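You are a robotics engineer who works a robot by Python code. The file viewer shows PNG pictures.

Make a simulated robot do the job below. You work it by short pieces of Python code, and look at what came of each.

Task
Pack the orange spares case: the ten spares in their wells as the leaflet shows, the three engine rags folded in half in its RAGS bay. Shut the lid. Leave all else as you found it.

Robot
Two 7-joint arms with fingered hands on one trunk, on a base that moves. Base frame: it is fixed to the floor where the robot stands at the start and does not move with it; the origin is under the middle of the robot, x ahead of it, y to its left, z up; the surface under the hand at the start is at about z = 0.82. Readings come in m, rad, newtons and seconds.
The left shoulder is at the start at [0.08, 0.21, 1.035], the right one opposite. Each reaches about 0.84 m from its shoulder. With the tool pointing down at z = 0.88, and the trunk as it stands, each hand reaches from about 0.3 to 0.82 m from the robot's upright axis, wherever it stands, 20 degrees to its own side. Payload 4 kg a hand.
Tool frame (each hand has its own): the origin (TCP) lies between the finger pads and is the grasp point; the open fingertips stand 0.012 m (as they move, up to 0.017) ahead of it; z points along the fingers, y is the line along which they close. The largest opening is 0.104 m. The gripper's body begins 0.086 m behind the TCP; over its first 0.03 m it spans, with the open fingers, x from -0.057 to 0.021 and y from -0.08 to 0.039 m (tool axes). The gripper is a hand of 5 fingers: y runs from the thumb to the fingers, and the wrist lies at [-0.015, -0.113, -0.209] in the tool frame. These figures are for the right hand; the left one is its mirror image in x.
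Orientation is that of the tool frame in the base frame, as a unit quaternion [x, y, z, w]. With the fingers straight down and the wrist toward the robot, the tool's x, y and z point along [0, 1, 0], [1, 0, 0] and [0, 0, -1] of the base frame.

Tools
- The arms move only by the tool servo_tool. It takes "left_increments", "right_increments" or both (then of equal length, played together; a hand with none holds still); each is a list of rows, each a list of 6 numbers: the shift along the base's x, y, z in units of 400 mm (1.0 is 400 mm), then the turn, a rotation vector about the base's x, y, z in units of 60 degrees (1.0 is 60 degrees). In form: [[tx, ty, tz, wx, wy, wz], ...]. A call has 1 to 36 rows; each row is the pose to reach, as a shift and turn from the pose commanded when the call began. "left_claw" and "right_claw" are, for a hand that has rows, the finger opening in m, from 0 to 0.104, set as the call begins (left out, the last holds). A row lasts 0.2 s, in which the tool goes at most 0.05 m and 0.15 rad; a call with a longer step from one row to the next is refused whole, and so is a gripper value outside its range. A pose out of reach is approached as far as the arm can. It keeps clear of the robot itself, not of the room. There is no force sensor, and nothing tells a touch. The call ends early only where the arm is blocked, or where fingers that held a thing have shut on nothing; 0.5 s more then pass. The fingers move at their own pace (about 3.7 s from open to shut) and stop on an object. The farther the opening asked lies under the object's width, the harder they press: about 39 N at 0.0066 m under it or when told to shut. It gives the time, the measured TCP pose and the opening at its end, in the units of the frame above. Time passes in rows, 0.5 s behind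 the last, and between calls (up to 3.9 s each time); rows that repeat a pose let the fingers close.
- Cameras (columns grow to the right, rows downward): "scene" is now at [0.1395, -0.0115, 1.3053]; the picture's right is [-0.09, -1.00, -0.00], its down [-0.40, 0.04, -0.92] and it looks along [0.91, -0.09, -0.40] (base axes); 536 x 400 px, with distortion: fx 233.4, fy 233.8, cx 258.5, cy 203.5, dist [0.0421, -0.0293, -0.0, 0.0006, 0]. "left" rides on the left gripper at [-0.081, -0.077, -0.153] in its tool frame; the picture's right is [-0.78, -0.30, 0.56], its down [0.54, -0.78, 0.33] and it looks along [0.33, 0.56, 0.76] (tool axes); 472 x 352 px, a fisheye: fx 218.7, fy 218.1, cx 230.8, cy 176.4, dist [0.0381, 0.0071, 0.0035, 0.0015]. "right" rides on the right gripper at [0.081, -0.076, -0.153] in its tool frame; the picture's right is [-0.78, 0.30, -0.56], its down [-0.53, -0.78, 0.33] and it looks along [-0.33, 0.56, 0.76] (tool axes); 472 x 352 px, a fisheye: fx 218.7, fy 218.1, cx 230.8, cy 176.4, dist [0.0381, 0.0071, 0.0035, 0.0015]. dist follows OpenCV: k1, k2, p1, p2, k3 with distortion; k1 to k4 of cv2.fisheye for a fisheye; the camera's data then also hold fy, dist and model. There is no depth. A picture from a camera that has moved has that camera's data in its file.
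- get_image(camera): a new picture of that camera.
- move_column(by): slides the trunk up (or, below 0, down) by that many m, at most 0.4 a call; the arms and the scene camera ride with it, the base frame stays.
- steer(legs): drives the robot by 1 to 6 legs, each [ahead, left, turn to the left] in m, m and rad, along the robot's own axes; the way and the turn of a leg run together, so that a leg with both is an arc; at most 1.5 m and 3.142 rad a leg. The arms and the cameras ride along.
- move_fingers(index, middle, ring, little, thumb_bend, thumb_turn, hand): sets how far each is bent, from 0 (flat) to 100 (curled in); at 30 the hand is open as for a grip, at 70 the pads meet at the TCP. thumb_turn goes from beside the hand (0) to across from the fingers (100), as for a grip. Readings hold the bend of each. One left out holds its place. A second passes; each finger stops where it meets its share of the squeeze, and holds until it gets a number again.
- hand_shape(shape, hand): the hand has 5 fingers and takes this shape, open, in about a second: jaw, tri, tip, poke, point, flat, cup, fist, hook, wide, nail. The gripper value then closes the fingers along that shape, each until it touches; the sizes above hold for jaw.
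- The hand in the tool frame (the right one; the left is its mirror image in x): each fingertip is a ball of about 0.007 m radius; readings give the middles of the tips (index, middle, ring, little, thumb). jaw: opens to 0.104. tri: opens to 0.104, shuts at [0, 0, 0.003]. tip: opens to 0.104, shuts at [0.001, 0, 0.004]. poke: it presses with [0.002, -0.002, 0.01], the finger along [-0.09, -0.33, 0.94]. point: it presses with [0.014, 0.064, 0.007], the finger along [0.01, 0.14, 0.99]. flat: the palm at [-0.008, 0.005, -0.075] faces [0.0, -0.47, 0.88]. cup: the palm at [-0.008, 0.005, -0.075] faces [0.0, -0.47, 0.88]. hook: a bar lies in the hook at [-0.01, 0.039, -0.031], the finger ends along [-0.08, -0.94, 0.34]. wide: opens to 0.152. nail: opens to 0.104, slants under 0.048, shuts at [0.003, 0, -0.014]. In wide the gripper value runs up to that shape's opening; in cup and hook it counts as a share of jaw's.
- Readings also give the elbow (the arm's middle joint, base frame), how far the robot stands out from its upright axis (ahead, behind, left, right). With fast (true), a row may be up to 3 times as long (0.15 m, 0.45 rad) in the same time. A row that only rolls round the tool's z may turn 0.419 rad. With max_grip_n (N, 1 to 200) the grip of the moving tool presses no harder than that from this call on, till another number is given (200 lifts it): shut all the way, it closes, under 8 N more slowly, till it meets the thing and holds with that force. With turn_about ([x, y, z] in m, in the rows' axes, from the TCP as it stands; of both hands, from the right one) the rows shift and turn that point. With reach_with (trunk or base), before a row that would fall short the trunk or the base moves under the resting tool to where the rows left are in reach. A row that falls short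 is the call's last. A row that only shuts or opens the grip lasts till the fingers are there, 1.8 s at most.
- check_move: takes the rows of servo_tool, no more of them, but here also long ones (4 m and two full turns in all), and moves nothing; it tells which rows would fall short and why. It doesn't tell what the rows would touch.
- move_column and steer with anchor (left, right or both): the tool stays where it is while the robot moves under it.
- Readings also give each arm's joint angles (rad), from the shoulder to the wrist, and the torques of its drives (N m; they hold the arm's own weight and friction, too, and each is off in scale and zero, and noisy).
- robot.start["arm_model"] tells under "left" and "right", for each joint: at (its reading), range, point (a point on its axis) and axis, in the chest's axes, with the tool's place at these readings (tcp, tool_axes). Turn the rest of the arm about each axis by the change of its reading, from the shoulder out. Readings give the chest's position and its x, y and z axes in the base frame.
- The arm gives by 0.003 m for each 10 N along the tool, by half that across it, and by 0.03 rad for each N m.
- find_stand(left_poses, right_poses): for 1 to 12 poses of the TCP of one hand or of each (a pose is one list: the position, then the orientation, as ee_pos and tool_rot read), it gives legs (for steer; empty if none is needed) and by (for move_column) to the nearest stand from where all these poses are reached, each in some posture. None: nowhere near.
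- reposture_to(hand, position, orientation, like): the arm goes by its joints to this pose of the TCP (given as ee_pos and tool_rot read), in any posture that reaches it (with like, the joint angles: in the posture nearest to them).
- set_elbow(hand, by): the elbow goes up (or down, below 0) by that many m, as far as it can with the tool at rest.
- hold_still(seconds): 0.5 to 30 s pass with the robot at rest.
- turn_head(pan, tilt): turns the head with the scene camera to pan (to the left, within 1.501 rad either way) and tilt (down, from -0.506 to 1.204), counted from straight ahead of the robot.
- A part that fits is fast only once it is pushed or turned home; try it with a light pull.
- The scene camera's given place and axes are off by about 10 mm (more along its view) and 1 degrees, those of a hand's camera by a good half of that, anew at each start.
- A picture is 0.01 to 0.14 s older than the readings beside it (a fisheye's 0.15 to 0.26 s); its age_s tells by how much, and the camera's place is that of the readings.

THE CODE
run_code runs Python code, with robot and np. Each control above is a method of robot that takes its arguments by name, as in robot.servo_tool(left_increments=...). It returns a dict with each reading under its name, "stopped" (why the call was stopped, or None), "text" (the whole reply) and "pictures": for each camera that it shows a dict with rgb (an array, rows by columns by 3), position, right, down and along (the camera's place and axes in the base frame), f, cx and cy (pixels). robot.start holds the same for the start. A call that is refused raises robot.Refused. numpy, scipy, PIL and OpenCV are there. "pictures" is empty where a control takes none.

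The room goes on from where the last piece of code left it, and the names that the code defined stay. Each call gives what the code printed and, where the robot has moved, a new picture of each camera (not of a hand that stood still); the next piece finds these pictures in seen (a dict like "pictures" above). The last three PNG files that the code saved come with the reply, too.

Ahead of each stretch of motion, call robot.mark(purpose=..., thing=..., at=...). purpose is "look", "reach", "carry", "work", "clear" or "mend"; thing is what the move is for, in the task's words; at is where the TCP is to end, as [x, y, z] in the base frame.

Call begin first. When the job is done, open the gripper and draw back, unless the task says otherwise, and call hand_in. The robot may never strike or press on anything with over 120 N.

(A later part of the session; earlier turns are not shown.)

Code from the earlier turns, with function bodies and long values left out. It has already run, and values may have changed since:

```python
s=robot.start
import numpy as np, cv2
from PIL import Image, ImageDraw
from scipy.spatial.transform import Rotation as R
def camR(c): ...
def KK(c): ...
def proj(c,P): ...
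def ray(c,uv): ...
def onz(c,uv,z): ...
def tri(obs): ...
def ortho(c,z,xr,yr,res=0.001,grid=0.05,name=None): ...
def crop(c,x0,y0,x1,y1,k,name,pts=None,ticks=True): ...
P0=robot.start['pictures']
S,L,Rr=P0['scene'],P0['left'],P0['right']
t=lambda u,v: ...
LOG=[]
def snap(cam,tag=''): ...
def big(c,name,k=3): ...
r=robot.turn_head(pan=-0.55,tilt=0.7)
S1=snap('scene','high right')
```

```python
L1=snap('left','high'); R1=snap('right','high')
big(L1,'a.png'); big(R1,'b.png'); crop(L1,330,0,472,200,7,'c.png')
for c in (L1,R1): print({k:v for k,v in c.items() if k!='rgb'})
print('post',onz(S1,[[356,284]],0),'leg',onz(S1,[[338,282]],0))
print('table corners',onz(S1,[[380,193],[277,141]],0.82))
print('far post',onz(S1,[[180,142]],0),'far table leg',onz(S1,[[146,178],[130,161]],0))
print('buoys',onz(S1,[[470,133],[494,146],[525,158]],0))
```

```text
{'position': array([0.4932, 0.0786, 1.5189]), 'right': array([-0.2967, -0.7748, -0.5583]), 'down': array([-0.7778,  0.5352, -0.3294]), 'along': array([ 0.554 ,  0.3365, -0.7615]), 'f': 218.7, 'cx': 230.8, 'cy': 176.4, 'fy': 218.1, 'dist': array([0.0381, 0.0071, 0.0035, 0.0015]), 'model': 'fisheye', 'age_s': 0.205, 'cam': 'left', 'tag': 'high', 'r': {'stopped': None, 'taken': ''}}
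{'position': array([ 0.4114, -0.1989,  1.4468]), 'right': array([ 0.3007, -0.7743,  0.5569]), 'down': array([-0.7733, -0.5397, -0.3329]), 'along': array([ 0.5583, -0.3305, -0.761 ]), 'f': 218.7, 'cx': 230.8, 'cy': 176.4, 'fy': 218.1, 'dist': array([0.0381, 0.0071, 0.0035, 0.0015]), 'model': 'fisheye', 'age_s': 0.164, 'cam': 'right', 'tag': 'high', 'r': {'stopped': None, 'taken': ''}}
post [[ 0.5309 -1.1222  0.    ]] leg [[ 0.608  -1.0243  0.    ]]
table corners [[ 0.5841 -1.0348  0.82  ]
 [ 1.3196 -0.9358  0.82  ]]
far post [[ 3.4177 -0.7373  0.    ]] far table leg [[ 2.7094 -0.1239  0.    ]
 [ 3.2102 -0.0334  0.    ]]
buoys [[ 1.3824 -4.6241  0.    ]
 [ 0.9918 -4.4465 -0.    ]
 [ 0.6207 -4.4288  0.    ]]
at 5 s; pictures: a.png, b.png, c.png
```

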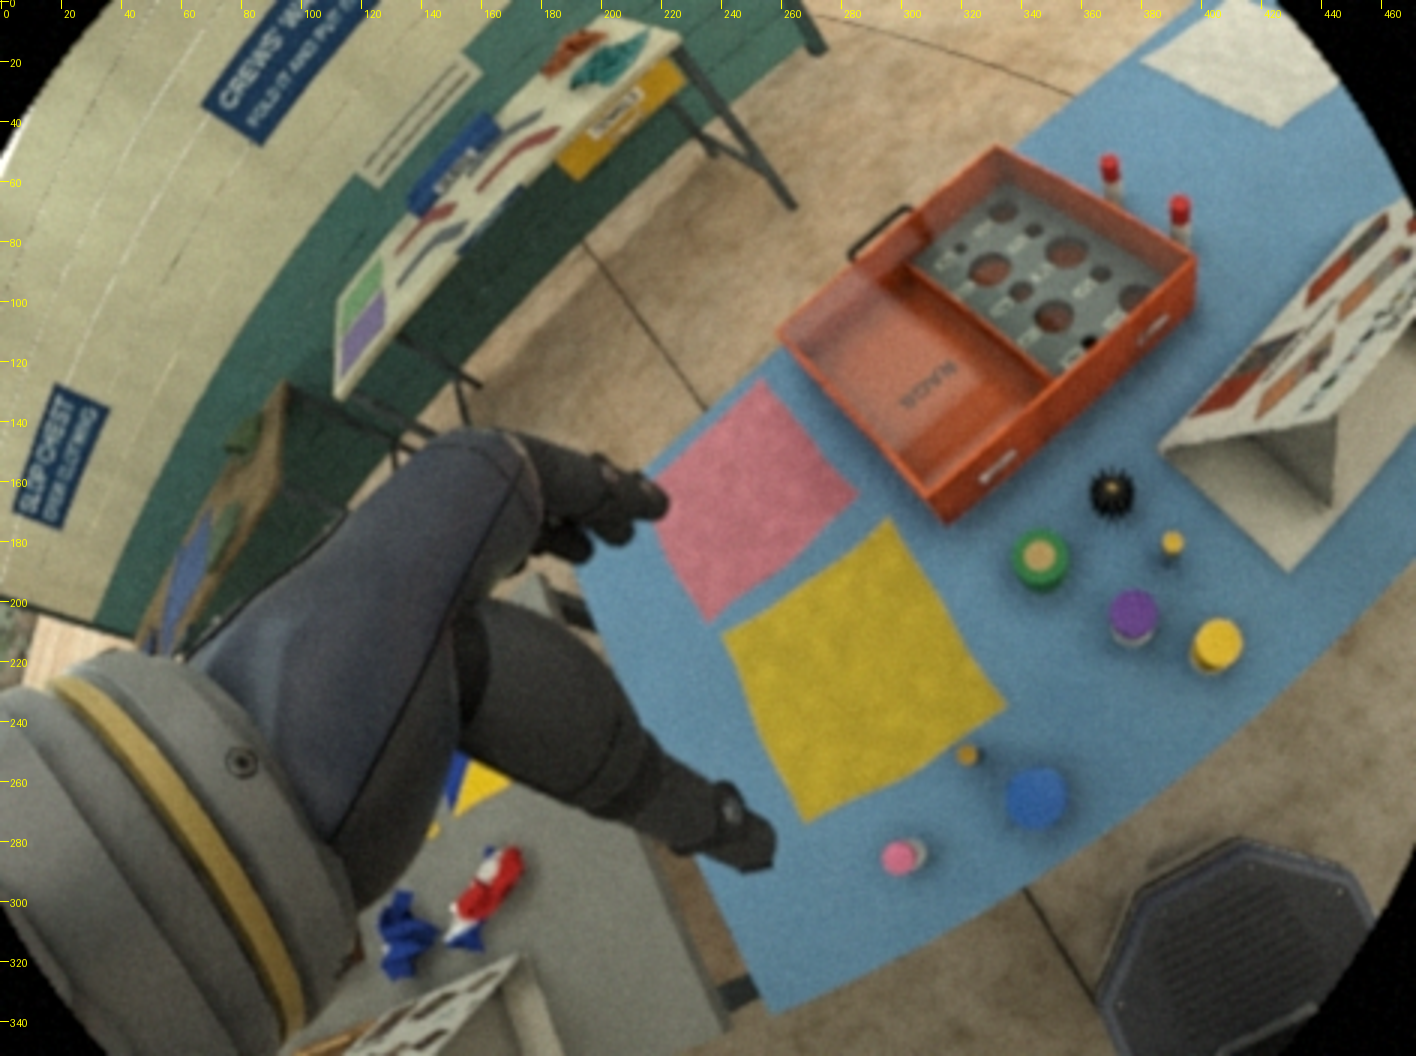

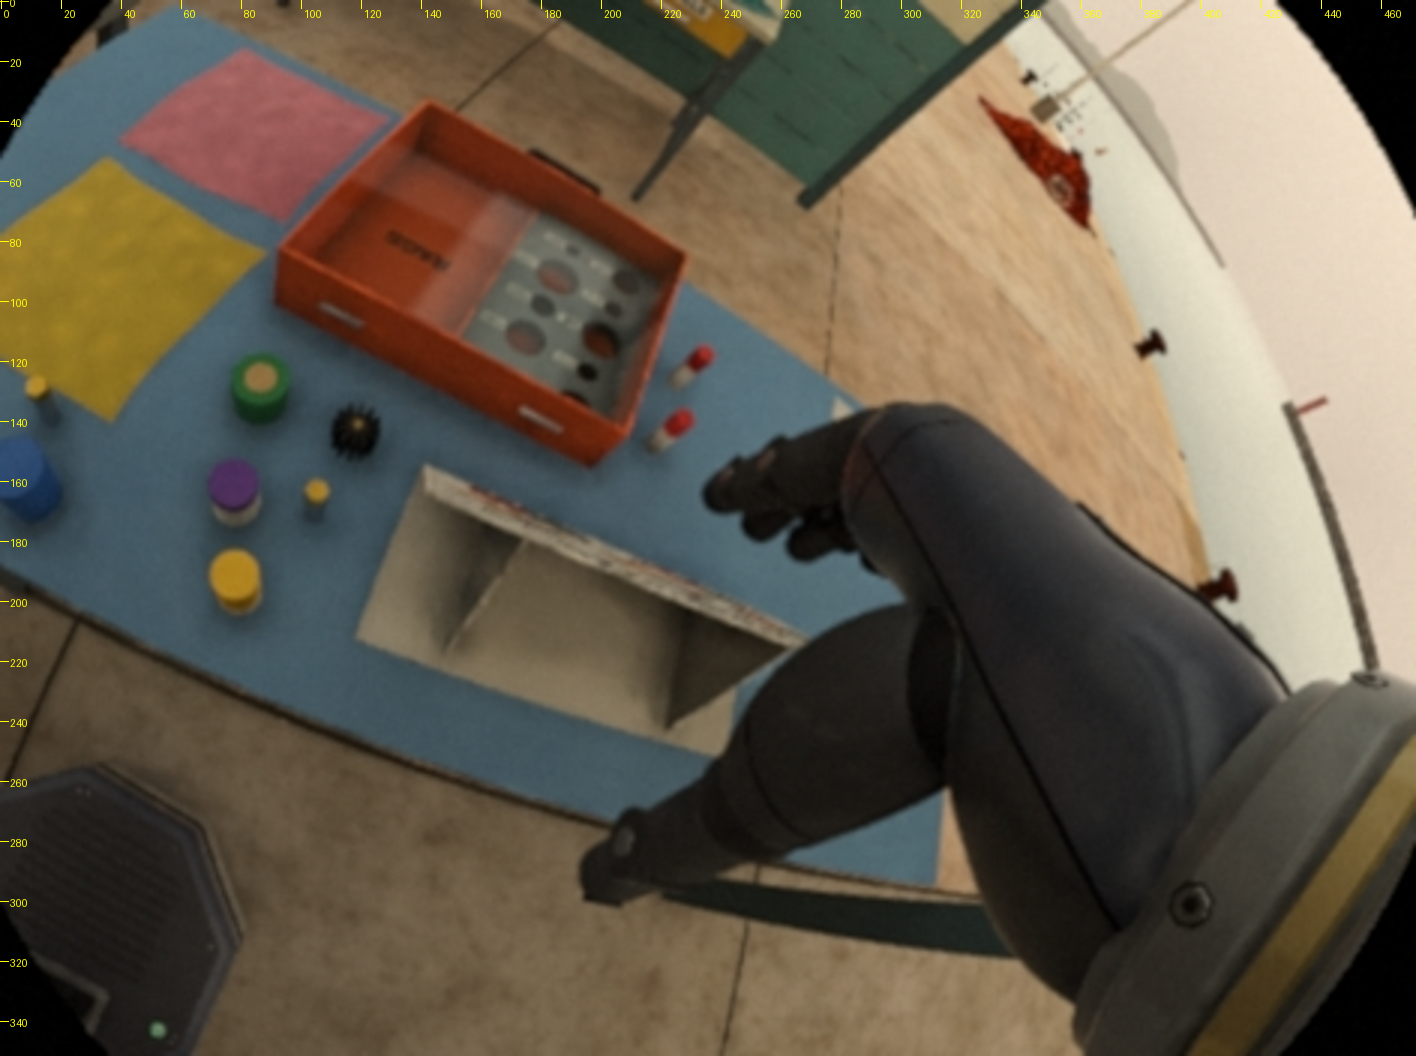

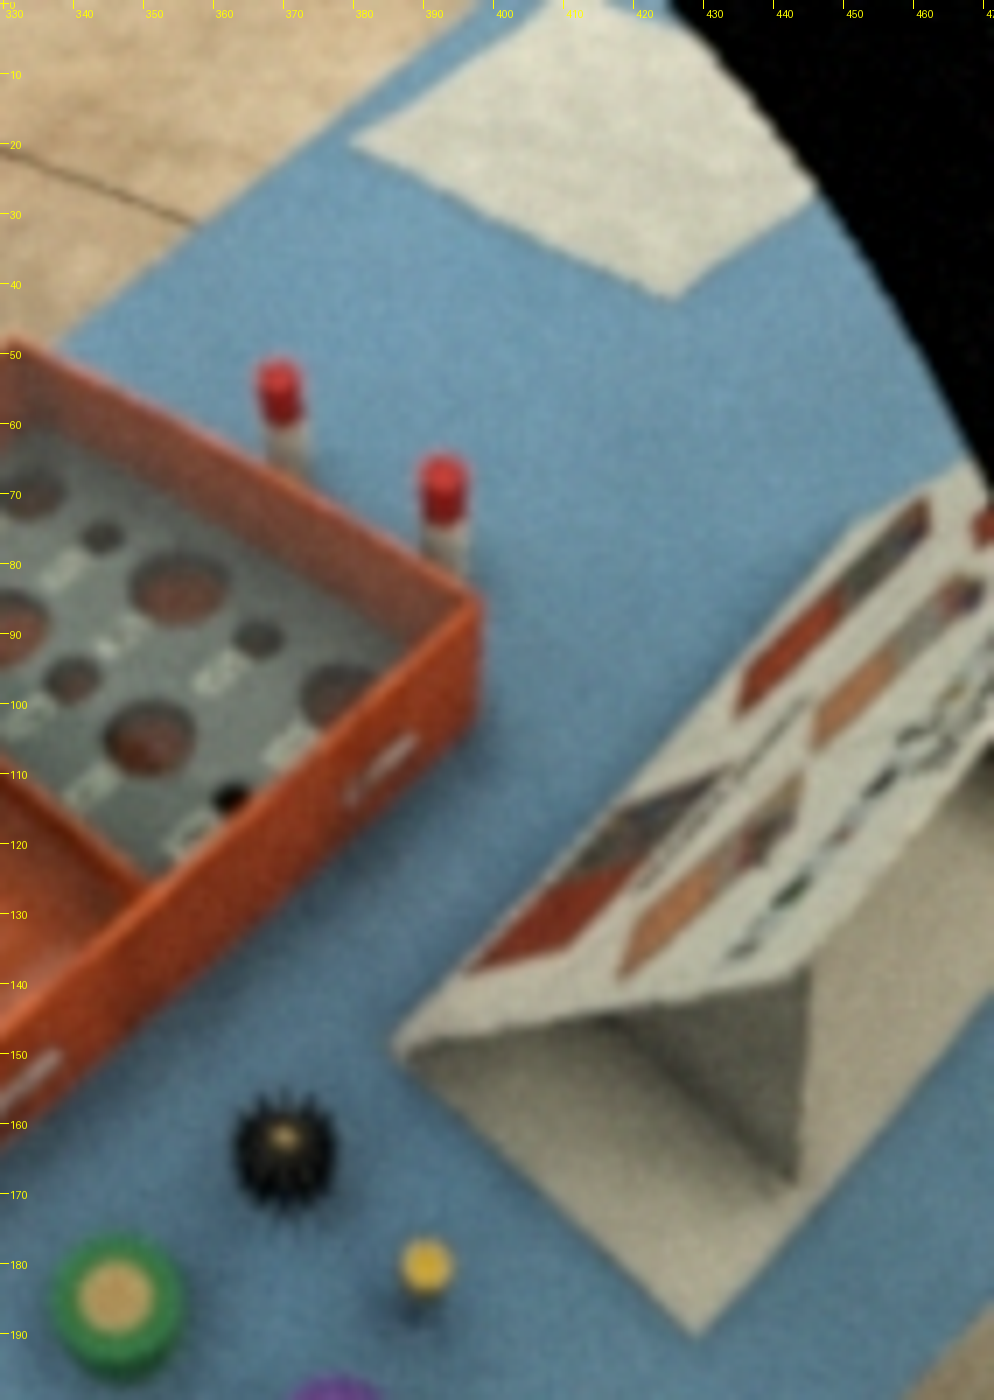

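```python
robot.mark(purpose='look',thing='spares and room between trunk and table',at=[0.488,-0.28,1.29])
r=robot.turn_head(pan=0.0,tilt=1.2)
S2=snap('scene','down'); big(S2,'a.png')
print({k:v for k,v in S2.items() if k!='rgb'})
```

```text
{'position': array([ 0.0957, -0.0018,  1.4865]), 'right': array([-0.0017, -1.    , -0.0012]), 'down': array([-0.9327,  0.0021, -0.3607]), 'along': array([ 0.3607,  0.0005, -0.9327]), 'f': 233.4, 'cx': 258.5, 'cy': 203.5, 'fy': 233.8, 'dist': array([ 0.0421, -0.0293, -0.    ,  0.0006,  0.    ]), 'model': 'radial', 'age_s': 0.04, 'cam': 'scene', 'tag': 'down', 'r': {'stopped': None, 'taken': ''}}
at 6 s; pictures: scene, a.png
```

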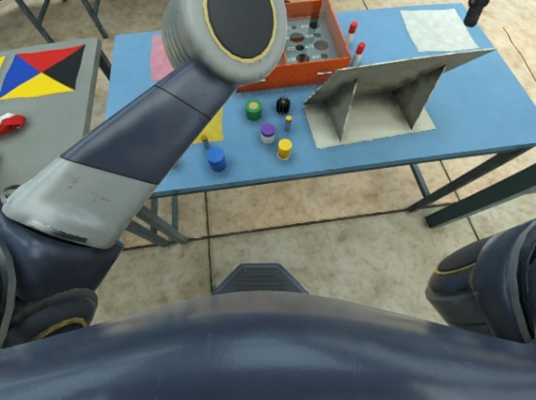

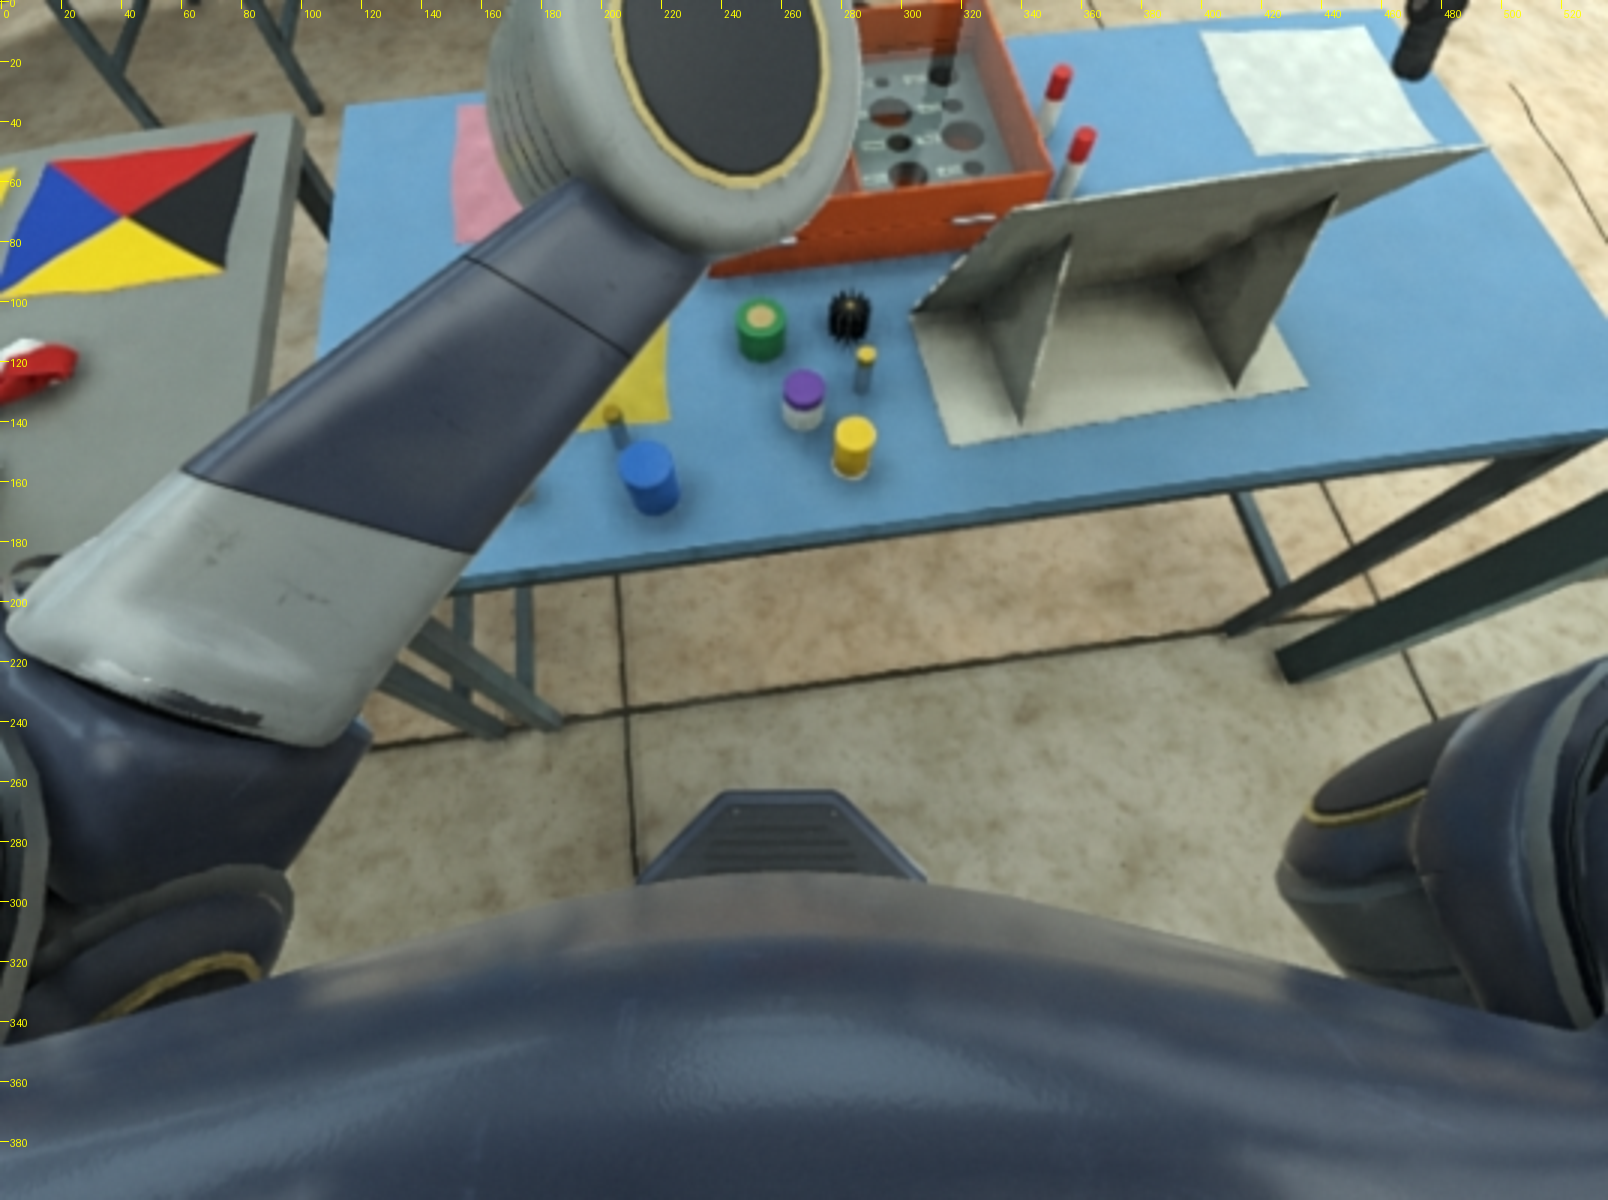

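```python
AM=robot.start['arm_model']
def fk(hand,q,pts=False):
    m=AM[hand]; T=np.eye(4); P=[];A=[]
    for i in range(7):
        a=np.array(m['axis'][i]);a=a/np.linalg.norm(a);p=np.array(m['point'][i])
        P.append(T[:3,:3]@p+T[:3,3]);A.append(T[:3,:3]@a)
        Ri=R.from_rotvec(a*(q[i]-m['at'][i])).as_matrix();Ti=np.eye(4);Ti[:3,:3]=Ri;Ti[:3,3]=p-Ri@p
        T=T@Ti
    tcp=T[:3,:3]@np.array(m['tcp'])+T[:3,3]; Rt=T[:3,:3]@np.array(m['tool_axes']).T
    return (tcp,Rt,np.array(P),np.array(A)) if pts else (tcp,Rt)
ST=dict(r)  # latest readings
def tipsW(r,h): return np.array(r[h+'_ee_pos'])+R.from_quat(r[h+'_tool_rot']).apply(np.array(r[h+'_fingertips']))
ims=[]
for c,h,box in ((L1,'left',(170,130,290,310)),(R1,'right',(180,130,300,310))):
    uv=proj(c,tipsW(r,h)); print(h,uv)
    im=crop(c,*box,6,None,pts=uv); dr=ImageDraw.Draw(im)
    for (u,v),P in zip(uv,tipsW(r,h)):
        rad=0.007/np.linalg.norm(P-c['position'])*218*6;a=(u-box[0]+.5)*6;b=(v-box[1]+.5)*6
        dr.ellipse([a-rad,b-rad,a+rad,b+rad],outline='cyan')
    ims.append(np.array(im))
Image.fromarray((255*(np.hstack(ims)/255.)**0.7).astype('uint8')).save('a.png')
# camera mounts in the tool frame, as told
for c,h in ((L1,'left'),(R1,'right')):
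    Rt=R.from_quat(r[h+'_tool_rot']).as_matrix(); print(h,Rt.T@(c['position']-r[h+'_ee_pos']),camR(c)@Rt)
print(type(r['left_ee_pos']),r['left_ee_pos'],r['left_tool_rot'])
# leaflet glimpse
A_=tri([(L1,[386,149]),(S2,[303,104]),(L,t(1168,303))])[0]; B_=tri([(L1,[445,138]),(S2,[337,69.5]),(R1,[141,155]),(Rr,t(625,170))])[0]; C_=tri([(S2,[495,49]),(S1,[308,163.5])])[0]
print(A_,B_,C_)
ex=C_-B_;ey=A_-B_
U,V=np.meshgrid(np.linspace(1,0,900),np.linspace(0,1,620))
uv=proj(L1,B_+U.reshape(-1,1)*ex+V.reshape(-1,1)*ey).astype('float32')
Image.fromarray(cv2.remap(L1['rgb'],uv[:,0].reshape(U.shape),uv[:,1].reshape(U.shape),cv2.INTER_CUBIC)).save('b.png')
```

```text
left [[219.5493 163.9729]
 [208.0231 172.7979]
 [193.043  179.2946]
 [170.537  183.5903]
 [255.1047 282.1916]]
right [[242.4001 164.5089]
 [253.9477 172.8038]
 [269.361  179.9335]
 [291.5662 183.8927]
 [208.2928 281.6013]]
left [-0.0814 -0.077  -0.1534] [[-0.7747 -0.2981  0.5576]
 [ 0.5369 -0.7759  0.3313]
 [ 0.3339  0.556   0.7612]]
right [ 0.0817 -0.0767 -0.1528] [[-0.7764  0.2952 -0.5569]
 [-0.5342 -0.777   0.3329]
 [-0.3344  0.5559  0.761 ]]
<class 'list'> [0.5698, 0.1604, 1.3655] [0.706, 0.708, 0.0, -0.001]
[ 0.7473 -0.1616  0.8106] [ 0.5954 -0.1822  1.0823] [ 0.6973 -0.6307  1.0552]
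at 6 s; pictures: a.png, b.png
```

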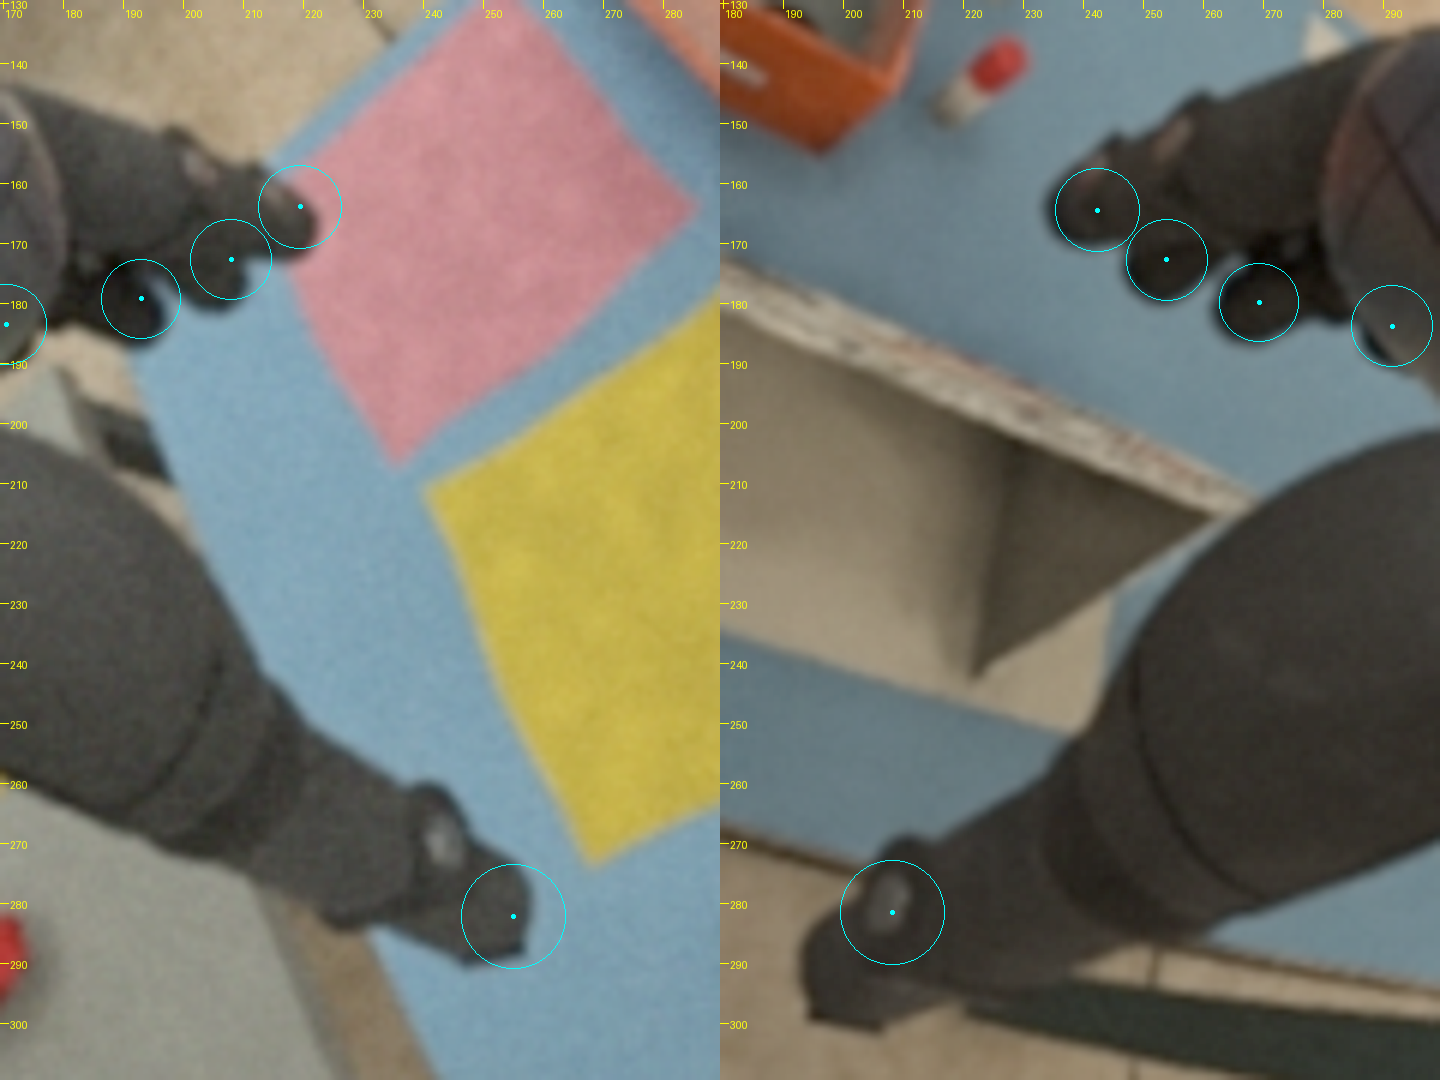

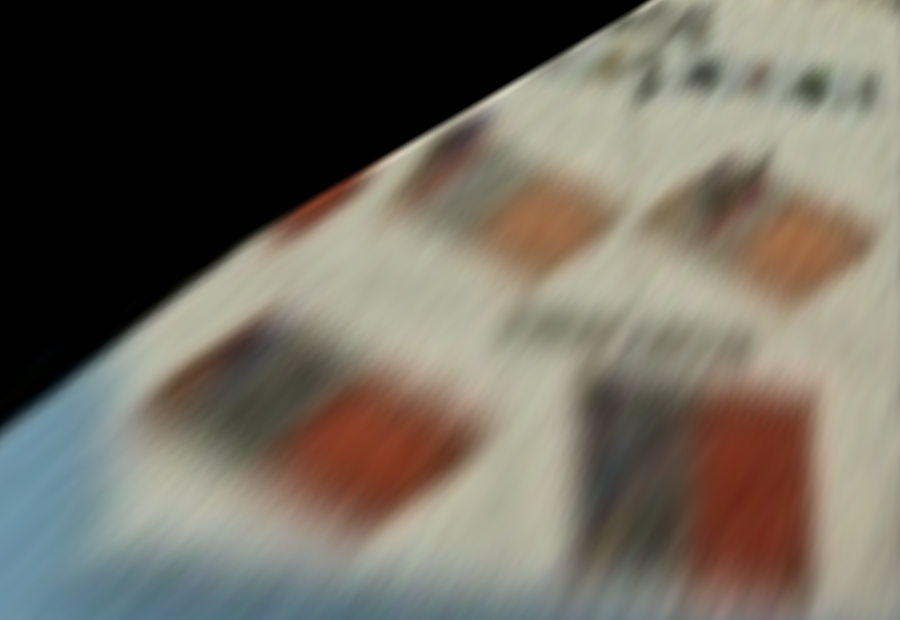

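```python
from scipy.optimize import least_squares
for c,n in ((S,'scene'),(L,'left'),(Rr,'right')): c['cam']=n
OB={}
def add(c,d,k=3):
    for n,(u,v) in d.items(): OB.setdefault(n,[]).append((c,np.array([(u+.5)/k-.5,(v+.5)/k-.5])))
add(S,dict(cBLb=(645,772),cBLt=(638,702),cFLt=(628,595),cFRt=(888,568),sNL=(957,935),sFL=(872,793),sNR=(1347,839),sTL=(960,632),yellow=(828,915),green=(701,797),pink=(314,1010),an1=(827,825),yNL=(247,975),pFR=(595,641),wFL=(1059,592)))
add(L,dict(cBLb=(878,423),cBLt=(836,368),cFLt=(669,208),cBRt=(1196,62),cBRb=(1199,147),sNL=(1373,465),sFL=(1167,303),yellow=(1286,562),green=(1003,446),pink=(790,897),an1=(1201,414),an2=(892,744),purple=(1149,523),blue=(999,815),black=(1104,350),yFR=(801,420),yNR=(962,672),yFL=(592,583),pFR=(664,277),pNR=(764,397)))
add(L1,dict(cBLb=(948,524),cBLt=(925,494),cFLt=(778,335),cFRt=(997,147),cBRt=(1196,260),sNL=(1289,573),sFL=(1158,447),sTL=(1337,415),yellow=(1219,643),green=(1040,556),pink=(899,858),an1=(1173,542),an2=(967,755),purple=(1134,612),blue=(1036,800),black=(1112,487),red1=(1109,164),red2=(1180,205),yFR=(888,516),yNR=(1008,707),yNL=(805,824),yFL=(721,634),pFR=(763,377),pNR=(859,494),pNL=(709,625),wFL=(1140,62),wNL=(1280,129),leg=(793,207),post=(817,53)))
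add(Rr,dict(cBLb=(300,117),cBLt=(320,25),cFRt=(808,130),sNL=(398,558),sFL=(498,325),sTL=(625,170),yellow=(207,435),green=(274,179),an1=(349,321),purple=(219,307),black=(412,249),red1=(836,236),yFR=(291,66),yNR=(52,240),tFR=(1056,414),wFL=(953,322),post=(843,172)))
add(R1,dict(cBLb=(276,301),cBLt=(279,250),cFLt=(429,101),cFRt=(686,257),cBRt=(627,432),cBRb=(592,467),sNL=(356,636),sTL=(428,465),yellow=(234,574),green=(261,376),an1=(317,489),an2=(37,386),purple=(233,482),black=(358,424),red1=(703,355),red2=(683,419),yFR=(267,255),yNR=(112,422),yFL=(107,156),pFR=(391,120),pNR=(287,223),pNL=(119,142),pFL=(244,47),tNR=(936,886),post=(805,205),leg=(637,198)))
add(S1,dict(cFLt=(296,597),cFRt=(563,499),cBRt=(670,595),sNL=(691,831),sFL=(604,735),sNR=(924,658),sTR=(925,491),sTL=(638,648),yellow=(593,870),green=(456,800),an1=(574,790),an2=(305,990),purple=(524,849),blue=(364,1030),black=(544,752),red1=(644,527),red2=(681,562),yNR=(384,954),wFL=(726,470),wNL=(805,529),wNR=(905,484),tNR=(1142,580),tFR=(833,424),post=(541,427)))
add(S2,dict(cBLb=(710,279),cBRt=(1051,172),sNL=(952,447),sFL=(909,314),sNR=(1308,386),sTL=(1011,209),sTR=(1487,147),yellow=(855,433),green=(761,316),an1=(866,354),an2=(612,413),purple=(804,386),blue=(646,463),black=(850,305),red1=(1063,71),red2=(1085,133),yNR=(670,419),wFL=(1200,32),wNL=(1256,155),wNR=(1438,144),pFL=(457,106),pNL=(455,243)))
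CAL={k:np.zeros(6) for k in('scene','left','right')}
def cor(c,cal=None):
    x=(CAL if cal is None else cal)[c['cam']]; M=camR(c); d=dict(c)
    d['position']=c['position']+x[:3]@M; M2=R.from_rotvec(x[3:]).as_matrix().T@M
    d['right'],d['down'],d['along']=M2; return d
tl,tr=tipsW(r,'left'),tipsW(r,'right')
FIX=[(L1,tl[0],(215.2,166.2),1),(L1,tl[1],(204.3,175),1),(L1,tl[2],(190.3,181.5),1),(L1,tl[4],(249.7,282.7),1.5),
     (R1,tr[0],(240.3,164.8),1),(R1,tr[1],(253.3,173.6),1),(R1,tr[2],(268.3,181),1),(R1,tr[4],(201.5,292.5),1.5)]
def bundle(OB,FIX,use_fix=True,flat=()):
    names=[n for n in OB if len(OB[n])>=2]; X0=np.array([tri([(cor(c),u) for c,u in OB[n]])[0] for n in names])
    cams={}
    for i,n in enumerate(names):
        for c,u in OB[n]: cams.setdefault(id(c),(c,[],[])); cams[id(c)][1].append(i); cams[id(c)][2].append(u)
    fl=[names.index(n) for n in flat if n in names]
    def f(x):
        cal={k:x[6*i:6*i+6] for i,k in enumerate(('scene','left','right'))}; X=x[19:].reshape(-1,3); o=[]
        for c,ii,uu in cams.values(): o.append(((proj(cor(c,cal),X[ii])-np.array(uu))/0.5).ravel())
        if use_fix:
            for c,P,u,s in FIX: o.append((proj(cor(c,cal),P)[0]-u)/s)
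        o.append(x[:18]/np.tile([.008,.008,.012,.012,.012,.012],3)); o.append((X[fl,2]-x[18])/0.002)
        return np.concatenate(o)
    s=least_squares(f,np.r_[CAL['scene'],CAL['left'],CAL['right'],0.82,X0.ravel()],loss='soft_l1',f_scale=2,x_scale=0.01)
    sd=np.sqrt(np.diag(np.linalg.inv(s.jac.T@s.jac)))
    cal={k:s.x[6*i:6*i+6] for i,k in enumerate(('scene','left','right'))}
    print('rms',np.sqrt(np.mean(s.fun**2)),'z',s.x[18],sd[18]); 
    for i,k in enumerate(cal): print(k,cal[k],sd[6*i:6*i+6])
    return cal,dict(zip(names,s.x[19:].reshape(-1,3)))
FLAT='cBLb cBRb sNL sFL sNR yNL yFR yNR yFL pFR pNR pNL pFL wFL wNL wNR tNR tFR'.split()
bundle(OB,FIX,False,FLAT)
cal,PT=bundle(OB,FIX,True,FLAT); CAL.update(cal)
for n,P in PT.items(): print(n,P,max(np.abs(proj(cor(c),P)[0]-u).max() for c,u in OB[n]).round(1))
for c,P,u,s in FIX: print(proj(cor(c),P)[0]-u)
```

```text
rms 1.120611226478742 z 0.8184946891533247 0.0021802495191136813
scene [-0.0028 -0.0034 -0.0073 -0.0022 -0.0029  0.01  ] [0.002  0.002  0.0009 0.0018 0.0015 0.0011]
left [-0.0011 -0.0013 -0.0059  0.0047  0.0076 -0.0009] [0.002  0.0018 0.0018 0.0017 0.0017 0.0017]
right [ 0.0053 -0.003   0.0098 -0.0076 -0.0091  0.0074] [0.0018 0.0016 0.0016 0.002  0.0014 0.0017]
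rms 1.1272716688318072 z 0.816852929501373 0.0017786638765343395
scene [-0.0016 -0.0022 -0.0057 -0.0024 -0.0028  0.0097] [0.0012 0.0015 0.0007 0.0017 0.0014 0.0008]
left [ 0.0021 -0.0013 -0.0044  0.0044  0.007  -0.001 ] [0.0007 0.0006 0.0012 0.0016 0.0016 0.0014]
right [ 0.0048 -0.0027  0.0121 -0.0085 -0.0093  0.0061] [0.0006 0.0006 0.0012 0.0018 0.0013 0.0013]
cBLb [0.8057 0.0814 0.8175] 1.0
cBLt [0.8069 0.0823 0.9049] 1.5
cFLt [1.1236 0.1239 0.9081] 0.6
cFRt [ 1.1723 -0.2775  0.9114] 1.5
sNL [ 0.5532 -0.197   0.8176] 0.6
sFL [ 0.7416 -0.1645  0.8186] 1.3
sNR [ 0.6264 -0.6118  0.8171] 0.5
sTL [ 0.5965 -0.1897  1.0794] 7.5
yellow [ 0.5322 -0.0819  0.8729] 0.8
green [0.7017 0.0167 0.8604] 0.3
pink [0.5003 0.28   0.8645] 0.3
an1 [ 0.6352 -0.0986  0.8725] 0.2
yNL [0.5778 0.3811 0.8165] 0.2
pFR [1.1604 0.1865 0.8167] 0.4
wFL [ 1.2644 -0.6303  0.8168] 0.5
cBRt [ 0.8573 -0.3204  0.9066] 0.6
cBRb [ 0.8578 -0.3213  0.816 ] 0.7
an2 [0.5631 0.1754 0.8698] 0.3
purple [ 0.601  -0.0303  0.8618] 0.5
blue [0.4951 0.1335 0.8774] 0.4
black [ 0.7231 -0.0872  0.8527] 0.4
yFR [0.8539 0.1361 0.8172] 0.9
yNR [0.594  0.1223 0.8165] 0.3
yFL [0.8397 0.3942 0.8168] 0.5
pNR [0.9052 0.1534 0.8156] 0.6
red1 [ 1.0535 -0.3661  0.8905] 0.9
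red2 [ 0.9363 -0.3755  0.8943] 0.6
pNL [0.8643 0.4069 0.8165] 0.6
wNL [ 1.0009 -0.6477  0.8169] 0.4
leg [ 2.5515 -0.1196  0.0105] 0.0
post [ 3.5317 -0.7603 -0.0341] 1.7
tFR [ 1.3288 -0.9283  0.8165] 1.8
pFL [1.1234 0.4453 0.8166] 0.2
tNR [ 0.5814 -1.0343  0.8169] 0.6
sTR [ 0.6763 -0.6116  1.0702] 0.0
wNR [ 1.0266 -0.9064  0.8169] 0.2
[1.011  0.2635]
[0.6608 0.0577]
[-0.0053 -0.1114]
[ 0.6232 -0.502 ]
[-0.3743 -0.0936]
[-0.9522 -0.2625]
[ 0.4739 -0.2679]
[ 1.2718 -2.2671]
at 6 s; pictures: none, as the robot has not moved
```

```python
OB['sTL']=[o for o in OB['sTL'] if o[0] is not S1]
cal,PT=bundle(OB,FIX,True,FLAT); CAL.update(cal); ZT=0.817
print(PT['sTL'])
from scipy.spatial.transform import Slerp
def Rz(a): return R.from_euler('z',a)
RD=R.from_matrix(np.array([[0,1,0],[1,0,0],[0,0,-1.]]).T)
def down(yaw_deg,pitch=0,roll=0):  # yaw: heading of tool y; pitch>0: fingers lean ahead
    return Rz(np.radians(yaw_deg))*R.from_euler('y',-np.radians(pitch))*R.from_euler('x',np.radians(roll))*RD
def chest(r=None):
    r=r or ST; M=np.array(r['chest axes']).T; u,_,vt=np.linalg.svd(M); return np.array(r['chest position']),u@vt
def ik(hand,p,Rt,q0,ch=None,elb=None,w=0.02):
    cp,cM=ch or chest(); pl=cM.T@(np.array(p)-cp); Rl=cM.T@Rt.as_matrix(); rg=np.array(AM[hand]['range'])
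    q0=np.clip(q0,rg[:,0]+.021,rg[:,1]-.021)
    def f(q):
        a,b,P,_=fk(hand,q,True)
        e=[(a-pl)*10,R.from_matrix(b@Rl.T).as_rotvec()*2,(q-q0)*w*0.1]
        if elb is not None: e.append([(P[3][2]+cp[2]-elb)*2])
        return np.concatenate(e)
    s=least_squares(f,q0,bounds=(rg[:,0]+.02,rg[:,1]-.02)); a,b,P,_=fk(hand,s.x,True)
    return s.x,np.linalg.norm(a-pl),cp+P@cM.T
ims=[]
for n in 'yellow an1 purple green black blue an2 pink'.split():
    P=PT[n]; ims.append(np.array(ortho(cor(L),P[2],(P[0]-.04,P[0]+.0399),(P[1]-.04,P[1]+.0399),0.00025,0.01)))
Image.fromarray(np.vstack([np.hstack(ims[:4]),np.hstack(ims[4:])])).save('a.png')
for c in (L1,R1): pass
print('well',tri([(cor(L1),t(1054,316)),(cor(R1),t(524,337)),(cor(L),t(1015,160))]))
print('well',tri([(cor(L1),t(989,269)),(cor(R1),t(557,276)),(cor(L),t(935,121)),(cor(S),t(819,644))]))
print('hinge',tri([(cor(L1),t(997,466)),(cor(R1),t(342,315)),(cor(L),t(941,333)),(cor(S),t(716,733))]))
print('handle',tri([(cor(L1),t(907,208)),(cor(R1),t(598,189)),(cor(S1),t(470,529))]),tri([(cor(L1),t(851,256)),(cor(R1),t(532,150)),(cor(S1),t(402,552))]))
ortho(cor(L1),0.847,(0.78,1.2),(-0.36,0.15),0.0005,0.05,'b.png')
for z in (1.10,1.15,1.2):
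    q,e,P=ik('left',[0.532,-0.082,0.98],down(-35),[0.5,1.0,-0.85,1.5,1.0,-1.3,0.3],elb=z); print(q,e,P[3],P[5])
```

```text
rms 1.1216387733069577 z 0.8162863764255858 0.0017890626830507153
scene [-0.0017 -0.0016 -0.0058 -0.002  -0.0029  0.0095] [0.0012 0.0015 0.0007 0.0017 0.0014 0.0008]
left [ 0.0021 -0.0013 -0.0041  0.0044  0.0069 -0.0012] [0.0007 0.0006 0.0012 0.0016 0.0016 0.0014]
right [ 0.005  -0.0025  0.0124 -0.0082 -0.0095  0.006 ] [0.0006 0.0007 0.0012 0.0018 0.0013 0.0013]
[ 0.5965 -0.19    1.0793]
well (array([ 0.9427, -0.1704,  0.8427]), [array([0. , 0.3]), array([ 0.2, -0. ]), array([-0.1, -0.1])])
well (array([ 1.0607, -0.156 ,  0.8416]), [array([0.3, 0.2]), array([0.3, 0.3]), array([-0.5, -0. ]), array([-0.1, -0.2])])
hinge (array([ 0.8132, -0.0001,  0.859 ]), [array([0.2, 0.1]), array([ 0. , -0.2]), array([-0.2, -0.1]), array([-0. ,  0.2])])
handle (array([ 1.1887, -0.1234,  0.8983]), [array([-0.1, -0.3]), array([-0.3,  0.2]), array([-0., -0.])]) (array([ 1.1735, -0.0193,  0.8998]), [array([-0. , -0.5]), array([-0.2, -0.1]), array([0.1, 0.3])])
[ 0.0918  0.9327 -1.0903  1.3873  0.5647 -1.2385  0.432 ] 8.738949147965967e-08 [0.3135 0.2489 1.0994] [ 0.4477 -0.0047  1.1893]
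[ 0.1676  1.1136 -1.3622  1.3873  0.7337 -1.1223  0.5974] 1.250821477157684e-07 [0.341  0.2736 1.1494] [ 0.4477 -0.0047  1.1893]
[ 0.1862  1.2794 -1.5704  1.3874  0.8703 -1.0023  0.7302] 1.7617674974818896e-07 [0.3594 0.2825 1.1993] [ 0.4476 -0.0047  1.1893]
at 6 s; pictures: a.png, b.png
```

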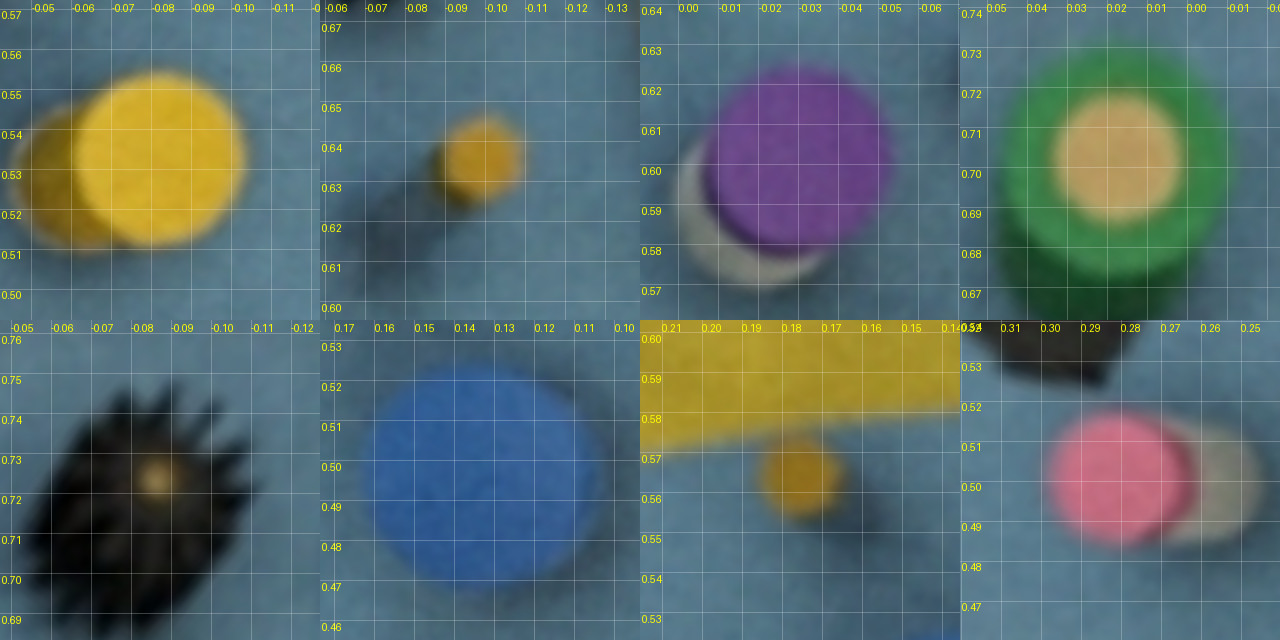

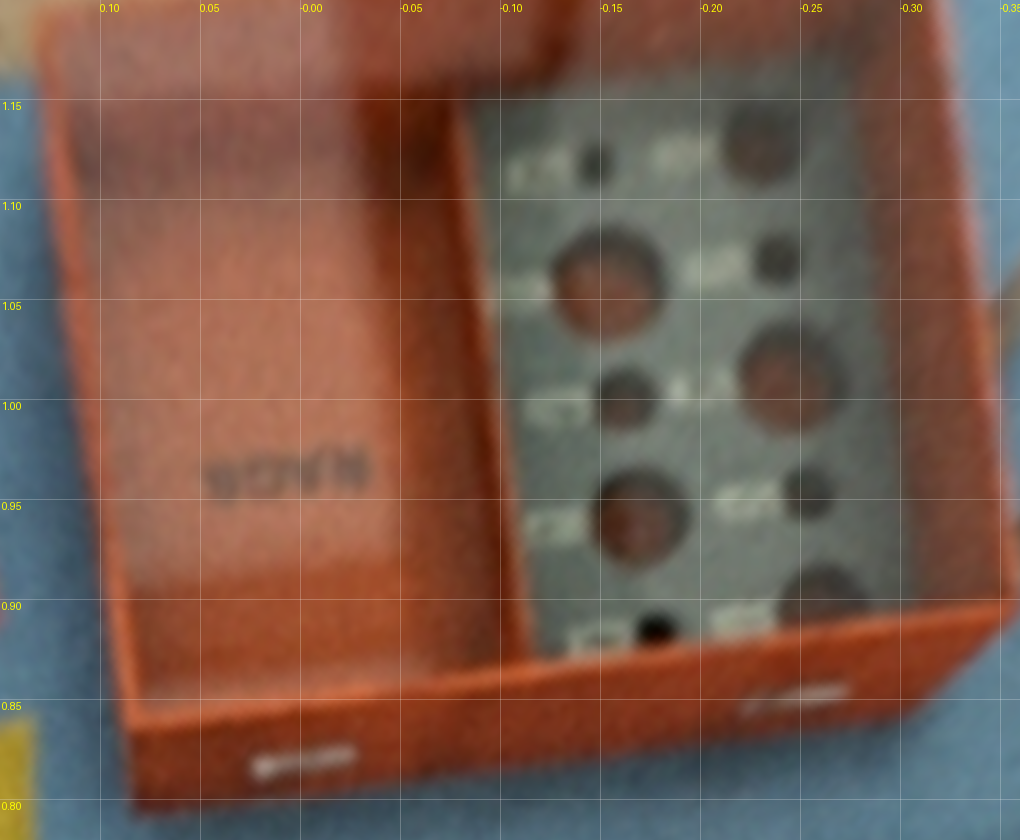

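```python
def simjoint(hand,q0,q1,n=11):
    cp,cM=chest()
    sx=-1 if hand=='left' else 1
    for s in np.linspace(0,1,n):
        a,b,P,_=fk(hand,np.array(q0)*(1-s)+s*np.array(q1),True)
        W=lambda p:cp+cM@p
        print(round(s,2),'tcp',W(a).round(3),'cam',W(a+b@[sx*.081,-.076,-.153]).round(3),'elb',W(P[3]).round(3),'wr',W(P[5]).round(3),'z',b[:,2].round(2))
qg,e,P=ik('left',[0.515,-0.06,0.97],down(-30),[0.1,1.0,-1.1,1.4,0.6,-1.2,0.4],elb=1.12);print(qg)
simjoint('left',ST['left_joint angles'],qg)
```

```text
[ 0.2282  1.0001 -1.3296  1.5011  0.5887 -1.2127  0.6675]
0.0 tcp [0.567 0.162 1.367] cam [0.491 0.081 1.52 ] elb [0.315 0.033 1.351] wr [0.453 0.177 1.576] z [ 0. -0. -1.]
0.1 tcp [0.591 0.179 1.397] cam [0.498 0.079 1.528] elb [0.335 0.054 1.324] wr [0.44  0.167 1.581] z [ 0.19  0.08 -0.98]
0.2 tcp [0.611 0.18  1.423] cam [0.504 0.066 1.529] elb [0.351 0.077 1.297] wr [0.433 0.146 1.578] z [ 0.34  0.16 -0.93]
0.3 tcp [0.63  0.163 1.437] cam [0.508 0.042 1.518] elb [0.362 0.104 1.271] wr [0.431 0.119 1.563] z [ 0.47  0.23 -0.85]
0.4 tcp [0.646 0.13  1.432] cam [0.511 0.012 1.492] elb [0.368 0.132 1.245] wr [0.435 0.09  1.535] z [ 0.56  0.26 -0.79]
0.5 tcp [0.66  0.088 1.402] cam [ 0.513 -0.02   1.45 ] elb [0.37  0.161 1.221] wr [0.443 0.062 1.496] z [ 0.61  0.25 -0.75]
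0.6 tcp [0.667 0.044 1.345] cam [ 0.509 -0.049  1.393] elb [0.368 0.19  1.198] wr [0.45  0.039 1.445] z [ 0.61  0.22 -0.76]
0.7 tcp [0.661 0.003 1.265] cam [ 0.499 -0.071  1.327] elb [0.361 0.217 1.177] wr [0.456 0.021 1.385] z [ 0.56  0.16 -0.81]
0.8 tcp [ 0.636 -0.028  1.168] cam [ 0.479 -0.085  1.256] elb [0.35  0.242 1.157] wr [0.455 0.011 1.318] z [ 0.44  0.1  -0.89]
0.9 tcp [ 0.588 -0.049  1.066] cam [ 0.448 -0.092  1.186] elb [0.336 0.265 1.137] wr [0.445 0.008 1.248] z [ 0.25  0.05 -0.97]
1.0 tcp [ 0.515 -0.06   0.97 ] cam [ 0.409 -0.092  1.123] elb [0.32  0.285 1.119] wr [0.424 0.01  1.179] z [ 0. -0. -1.]
at 6 s; pictures: none, as the robot has not moved
```

```python
CMD={}
def upd(r,sync=()):
    ST.update({k:v for k,v in r.items() if k not in('pictures','text')})
    for h in sync: CMD[h]=meas(h)
    if r.get('stopped'): print('STOPPED:',r['stopped']); print(r['text'][:600])
    return r
def meas(h): return np.array(ST[h+'_ee_pos']),R.from_quat(ST[h+'_tool_rot'])
def show(h):
    p,Rm=meas(h); e=(Rm*RD.inv()).as_euler('ZYX',degrees=True)
    print(h,'pos',p,'ypr',e.round(1),'open',ST[h+'_opening'],'q',ST[h+'_joint angles'],'elb',ST[h+'_elbow'],'chest',ST['chest position'][2],'t',ST['time_s'])
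def mark(p,thing,at): robot.mark(purpose=p,thing=thing,at=[float(x) for x in at])
mark('reach','yellow spare',[0.532,-0.082,0.862])
upd(robot.hand_shape(shape='tri',hand='left'))
print(ST['left_fingertips'],ST['left_bend'])
upd(robot.reposture_to(hand='left',position=[0.515,-0.06,0.97],orientation=list(down(-30).as_quat()),like=list(qg)),('left','right'))
show('left');print(ST['left_fingertips'],ST['left_bend'])
```

```text
[[-0.0078, 0.0578, 0.0029], [0.0095, 0.0588, 0.0035], [0.0248, -0.007, -0.0519], [0.0366, -0.0084, -0.0565], [-0.0002, -0.0593, 0.0023]] [31.0, 30.0, 93.0, 93.0, 30.0, 97.0]
left pos [ 0.5154 -0.0594  0.9703] ypr [-30.    0.2  -0. ] open 0.1021 q [0.22, 0.963, -1.278, 1.511, 0.56, -1.246, 0.632] elb [0.313, 0.282, 1.109] chest 1.2844 t 11.8
[[-0.0078, 0.0578, 0.0029], [0.0095, 0.0588, 0.0035], [0.0251, -0.0064, -0.0551], [0.0358, -0.0077, -0.0612], [0.0003, -0.0601, 0.0022]] [31.0, 30.0, 95.0, 96.0, 30.0, 97.0]
at 12 s; pictures: scene, left
```

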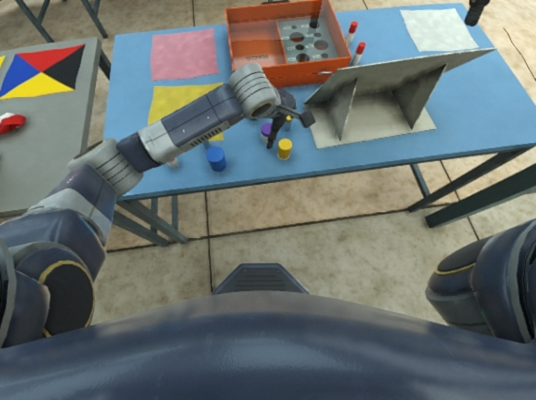

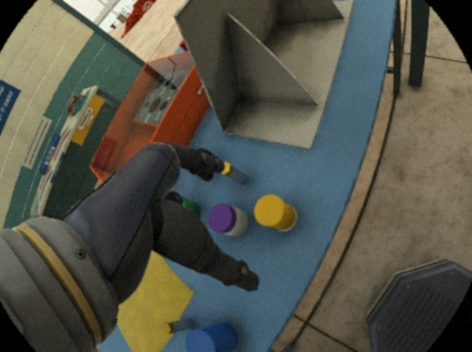

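```python
def snapN(cam,n=3,tag=''):
    cs=[robot.get_image(camera=cam)['pictures'][cam] for _ in range(n)]
    c=dict(cs[0]); c['rgb']=np.mean([x['rgb'].astype(float) for x in cs],0).round().astype('uint8'); c['cam']=cam;c['tag']=tag;c['st']=dict(ST)
    c['diff']=float(np.abs(cs[0]['rgb'].astype(float)-cs[-1]['rgb']).mean()); LOG.append(c); return c
def circ(P,rad,n=48,axis=(0,0,1)):
    a=np.array(axis,float);a/=np.linalg.norm(a);u=np.cross(a,[0,1,0.]) if abs(a[1])<.9 else np.cross(a,[1,0,0.]);u/=np.linalg.norm(u);v=np.cross(a,u)
    th=np.linspace(0,2*np.pi,n,endpoint=False); return np.array(P)+rad*(np.outer(np.cos(th),u)+np.outer(np.sin(th),v))
def view(c,box,k,name=None,curves=(),pts=None,gam=0.8):
    d=dict(c); d['rgb']=(255*(c['rgb']/255.)**gam).astype('uint8')
    im=crop(d,*box,k,None); dr=ImageDraw.Draw(im); cc=cor(c)
    for C in list(curves):
        for u,v in proj(cc,C):
            a=(u-box[0]+.5)*k;b=(v-box[1]+.5)*k; dr.rectangle([a-.6,b-.6,a+.6,b+.6],fill=(0,255,255))
    if pts is not None:
        for u,v in proj(cc,pts):
            a=(u-box[0]+.5)*k;b=(v-box[1]+.5)*k; dr.ellipse([a-2.5,b-2.5,a+2.5,b+2.5],fill=(255,0,255))
    if name: im.save(name)
    return im
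RAD=dict(yellow=.021,purple=.023,an1=.0105,an2=.0105,blue=.027,green=.0275,pink=.0165,black=.024,red1=.011,red2=.011)
L2=snapN('left'); print(L2['diff'])
cv=[circ(PT[n],RAD[n]) for n in('yellow','purple','an1','blue','an2')]+[circ([*PT[n][:2],ZT],RAD[n]) for n in('yellow','purple')]
view(L2,(160,110,330,352),6,'a.png',cv,np.vstack([tipsW(ST,'left'),PT['sNL'],PT['sFL']]))
big(L2,'b.png')
```

```text
3.8310662236774524
at 12 s; pictures: a.png, b.png
```

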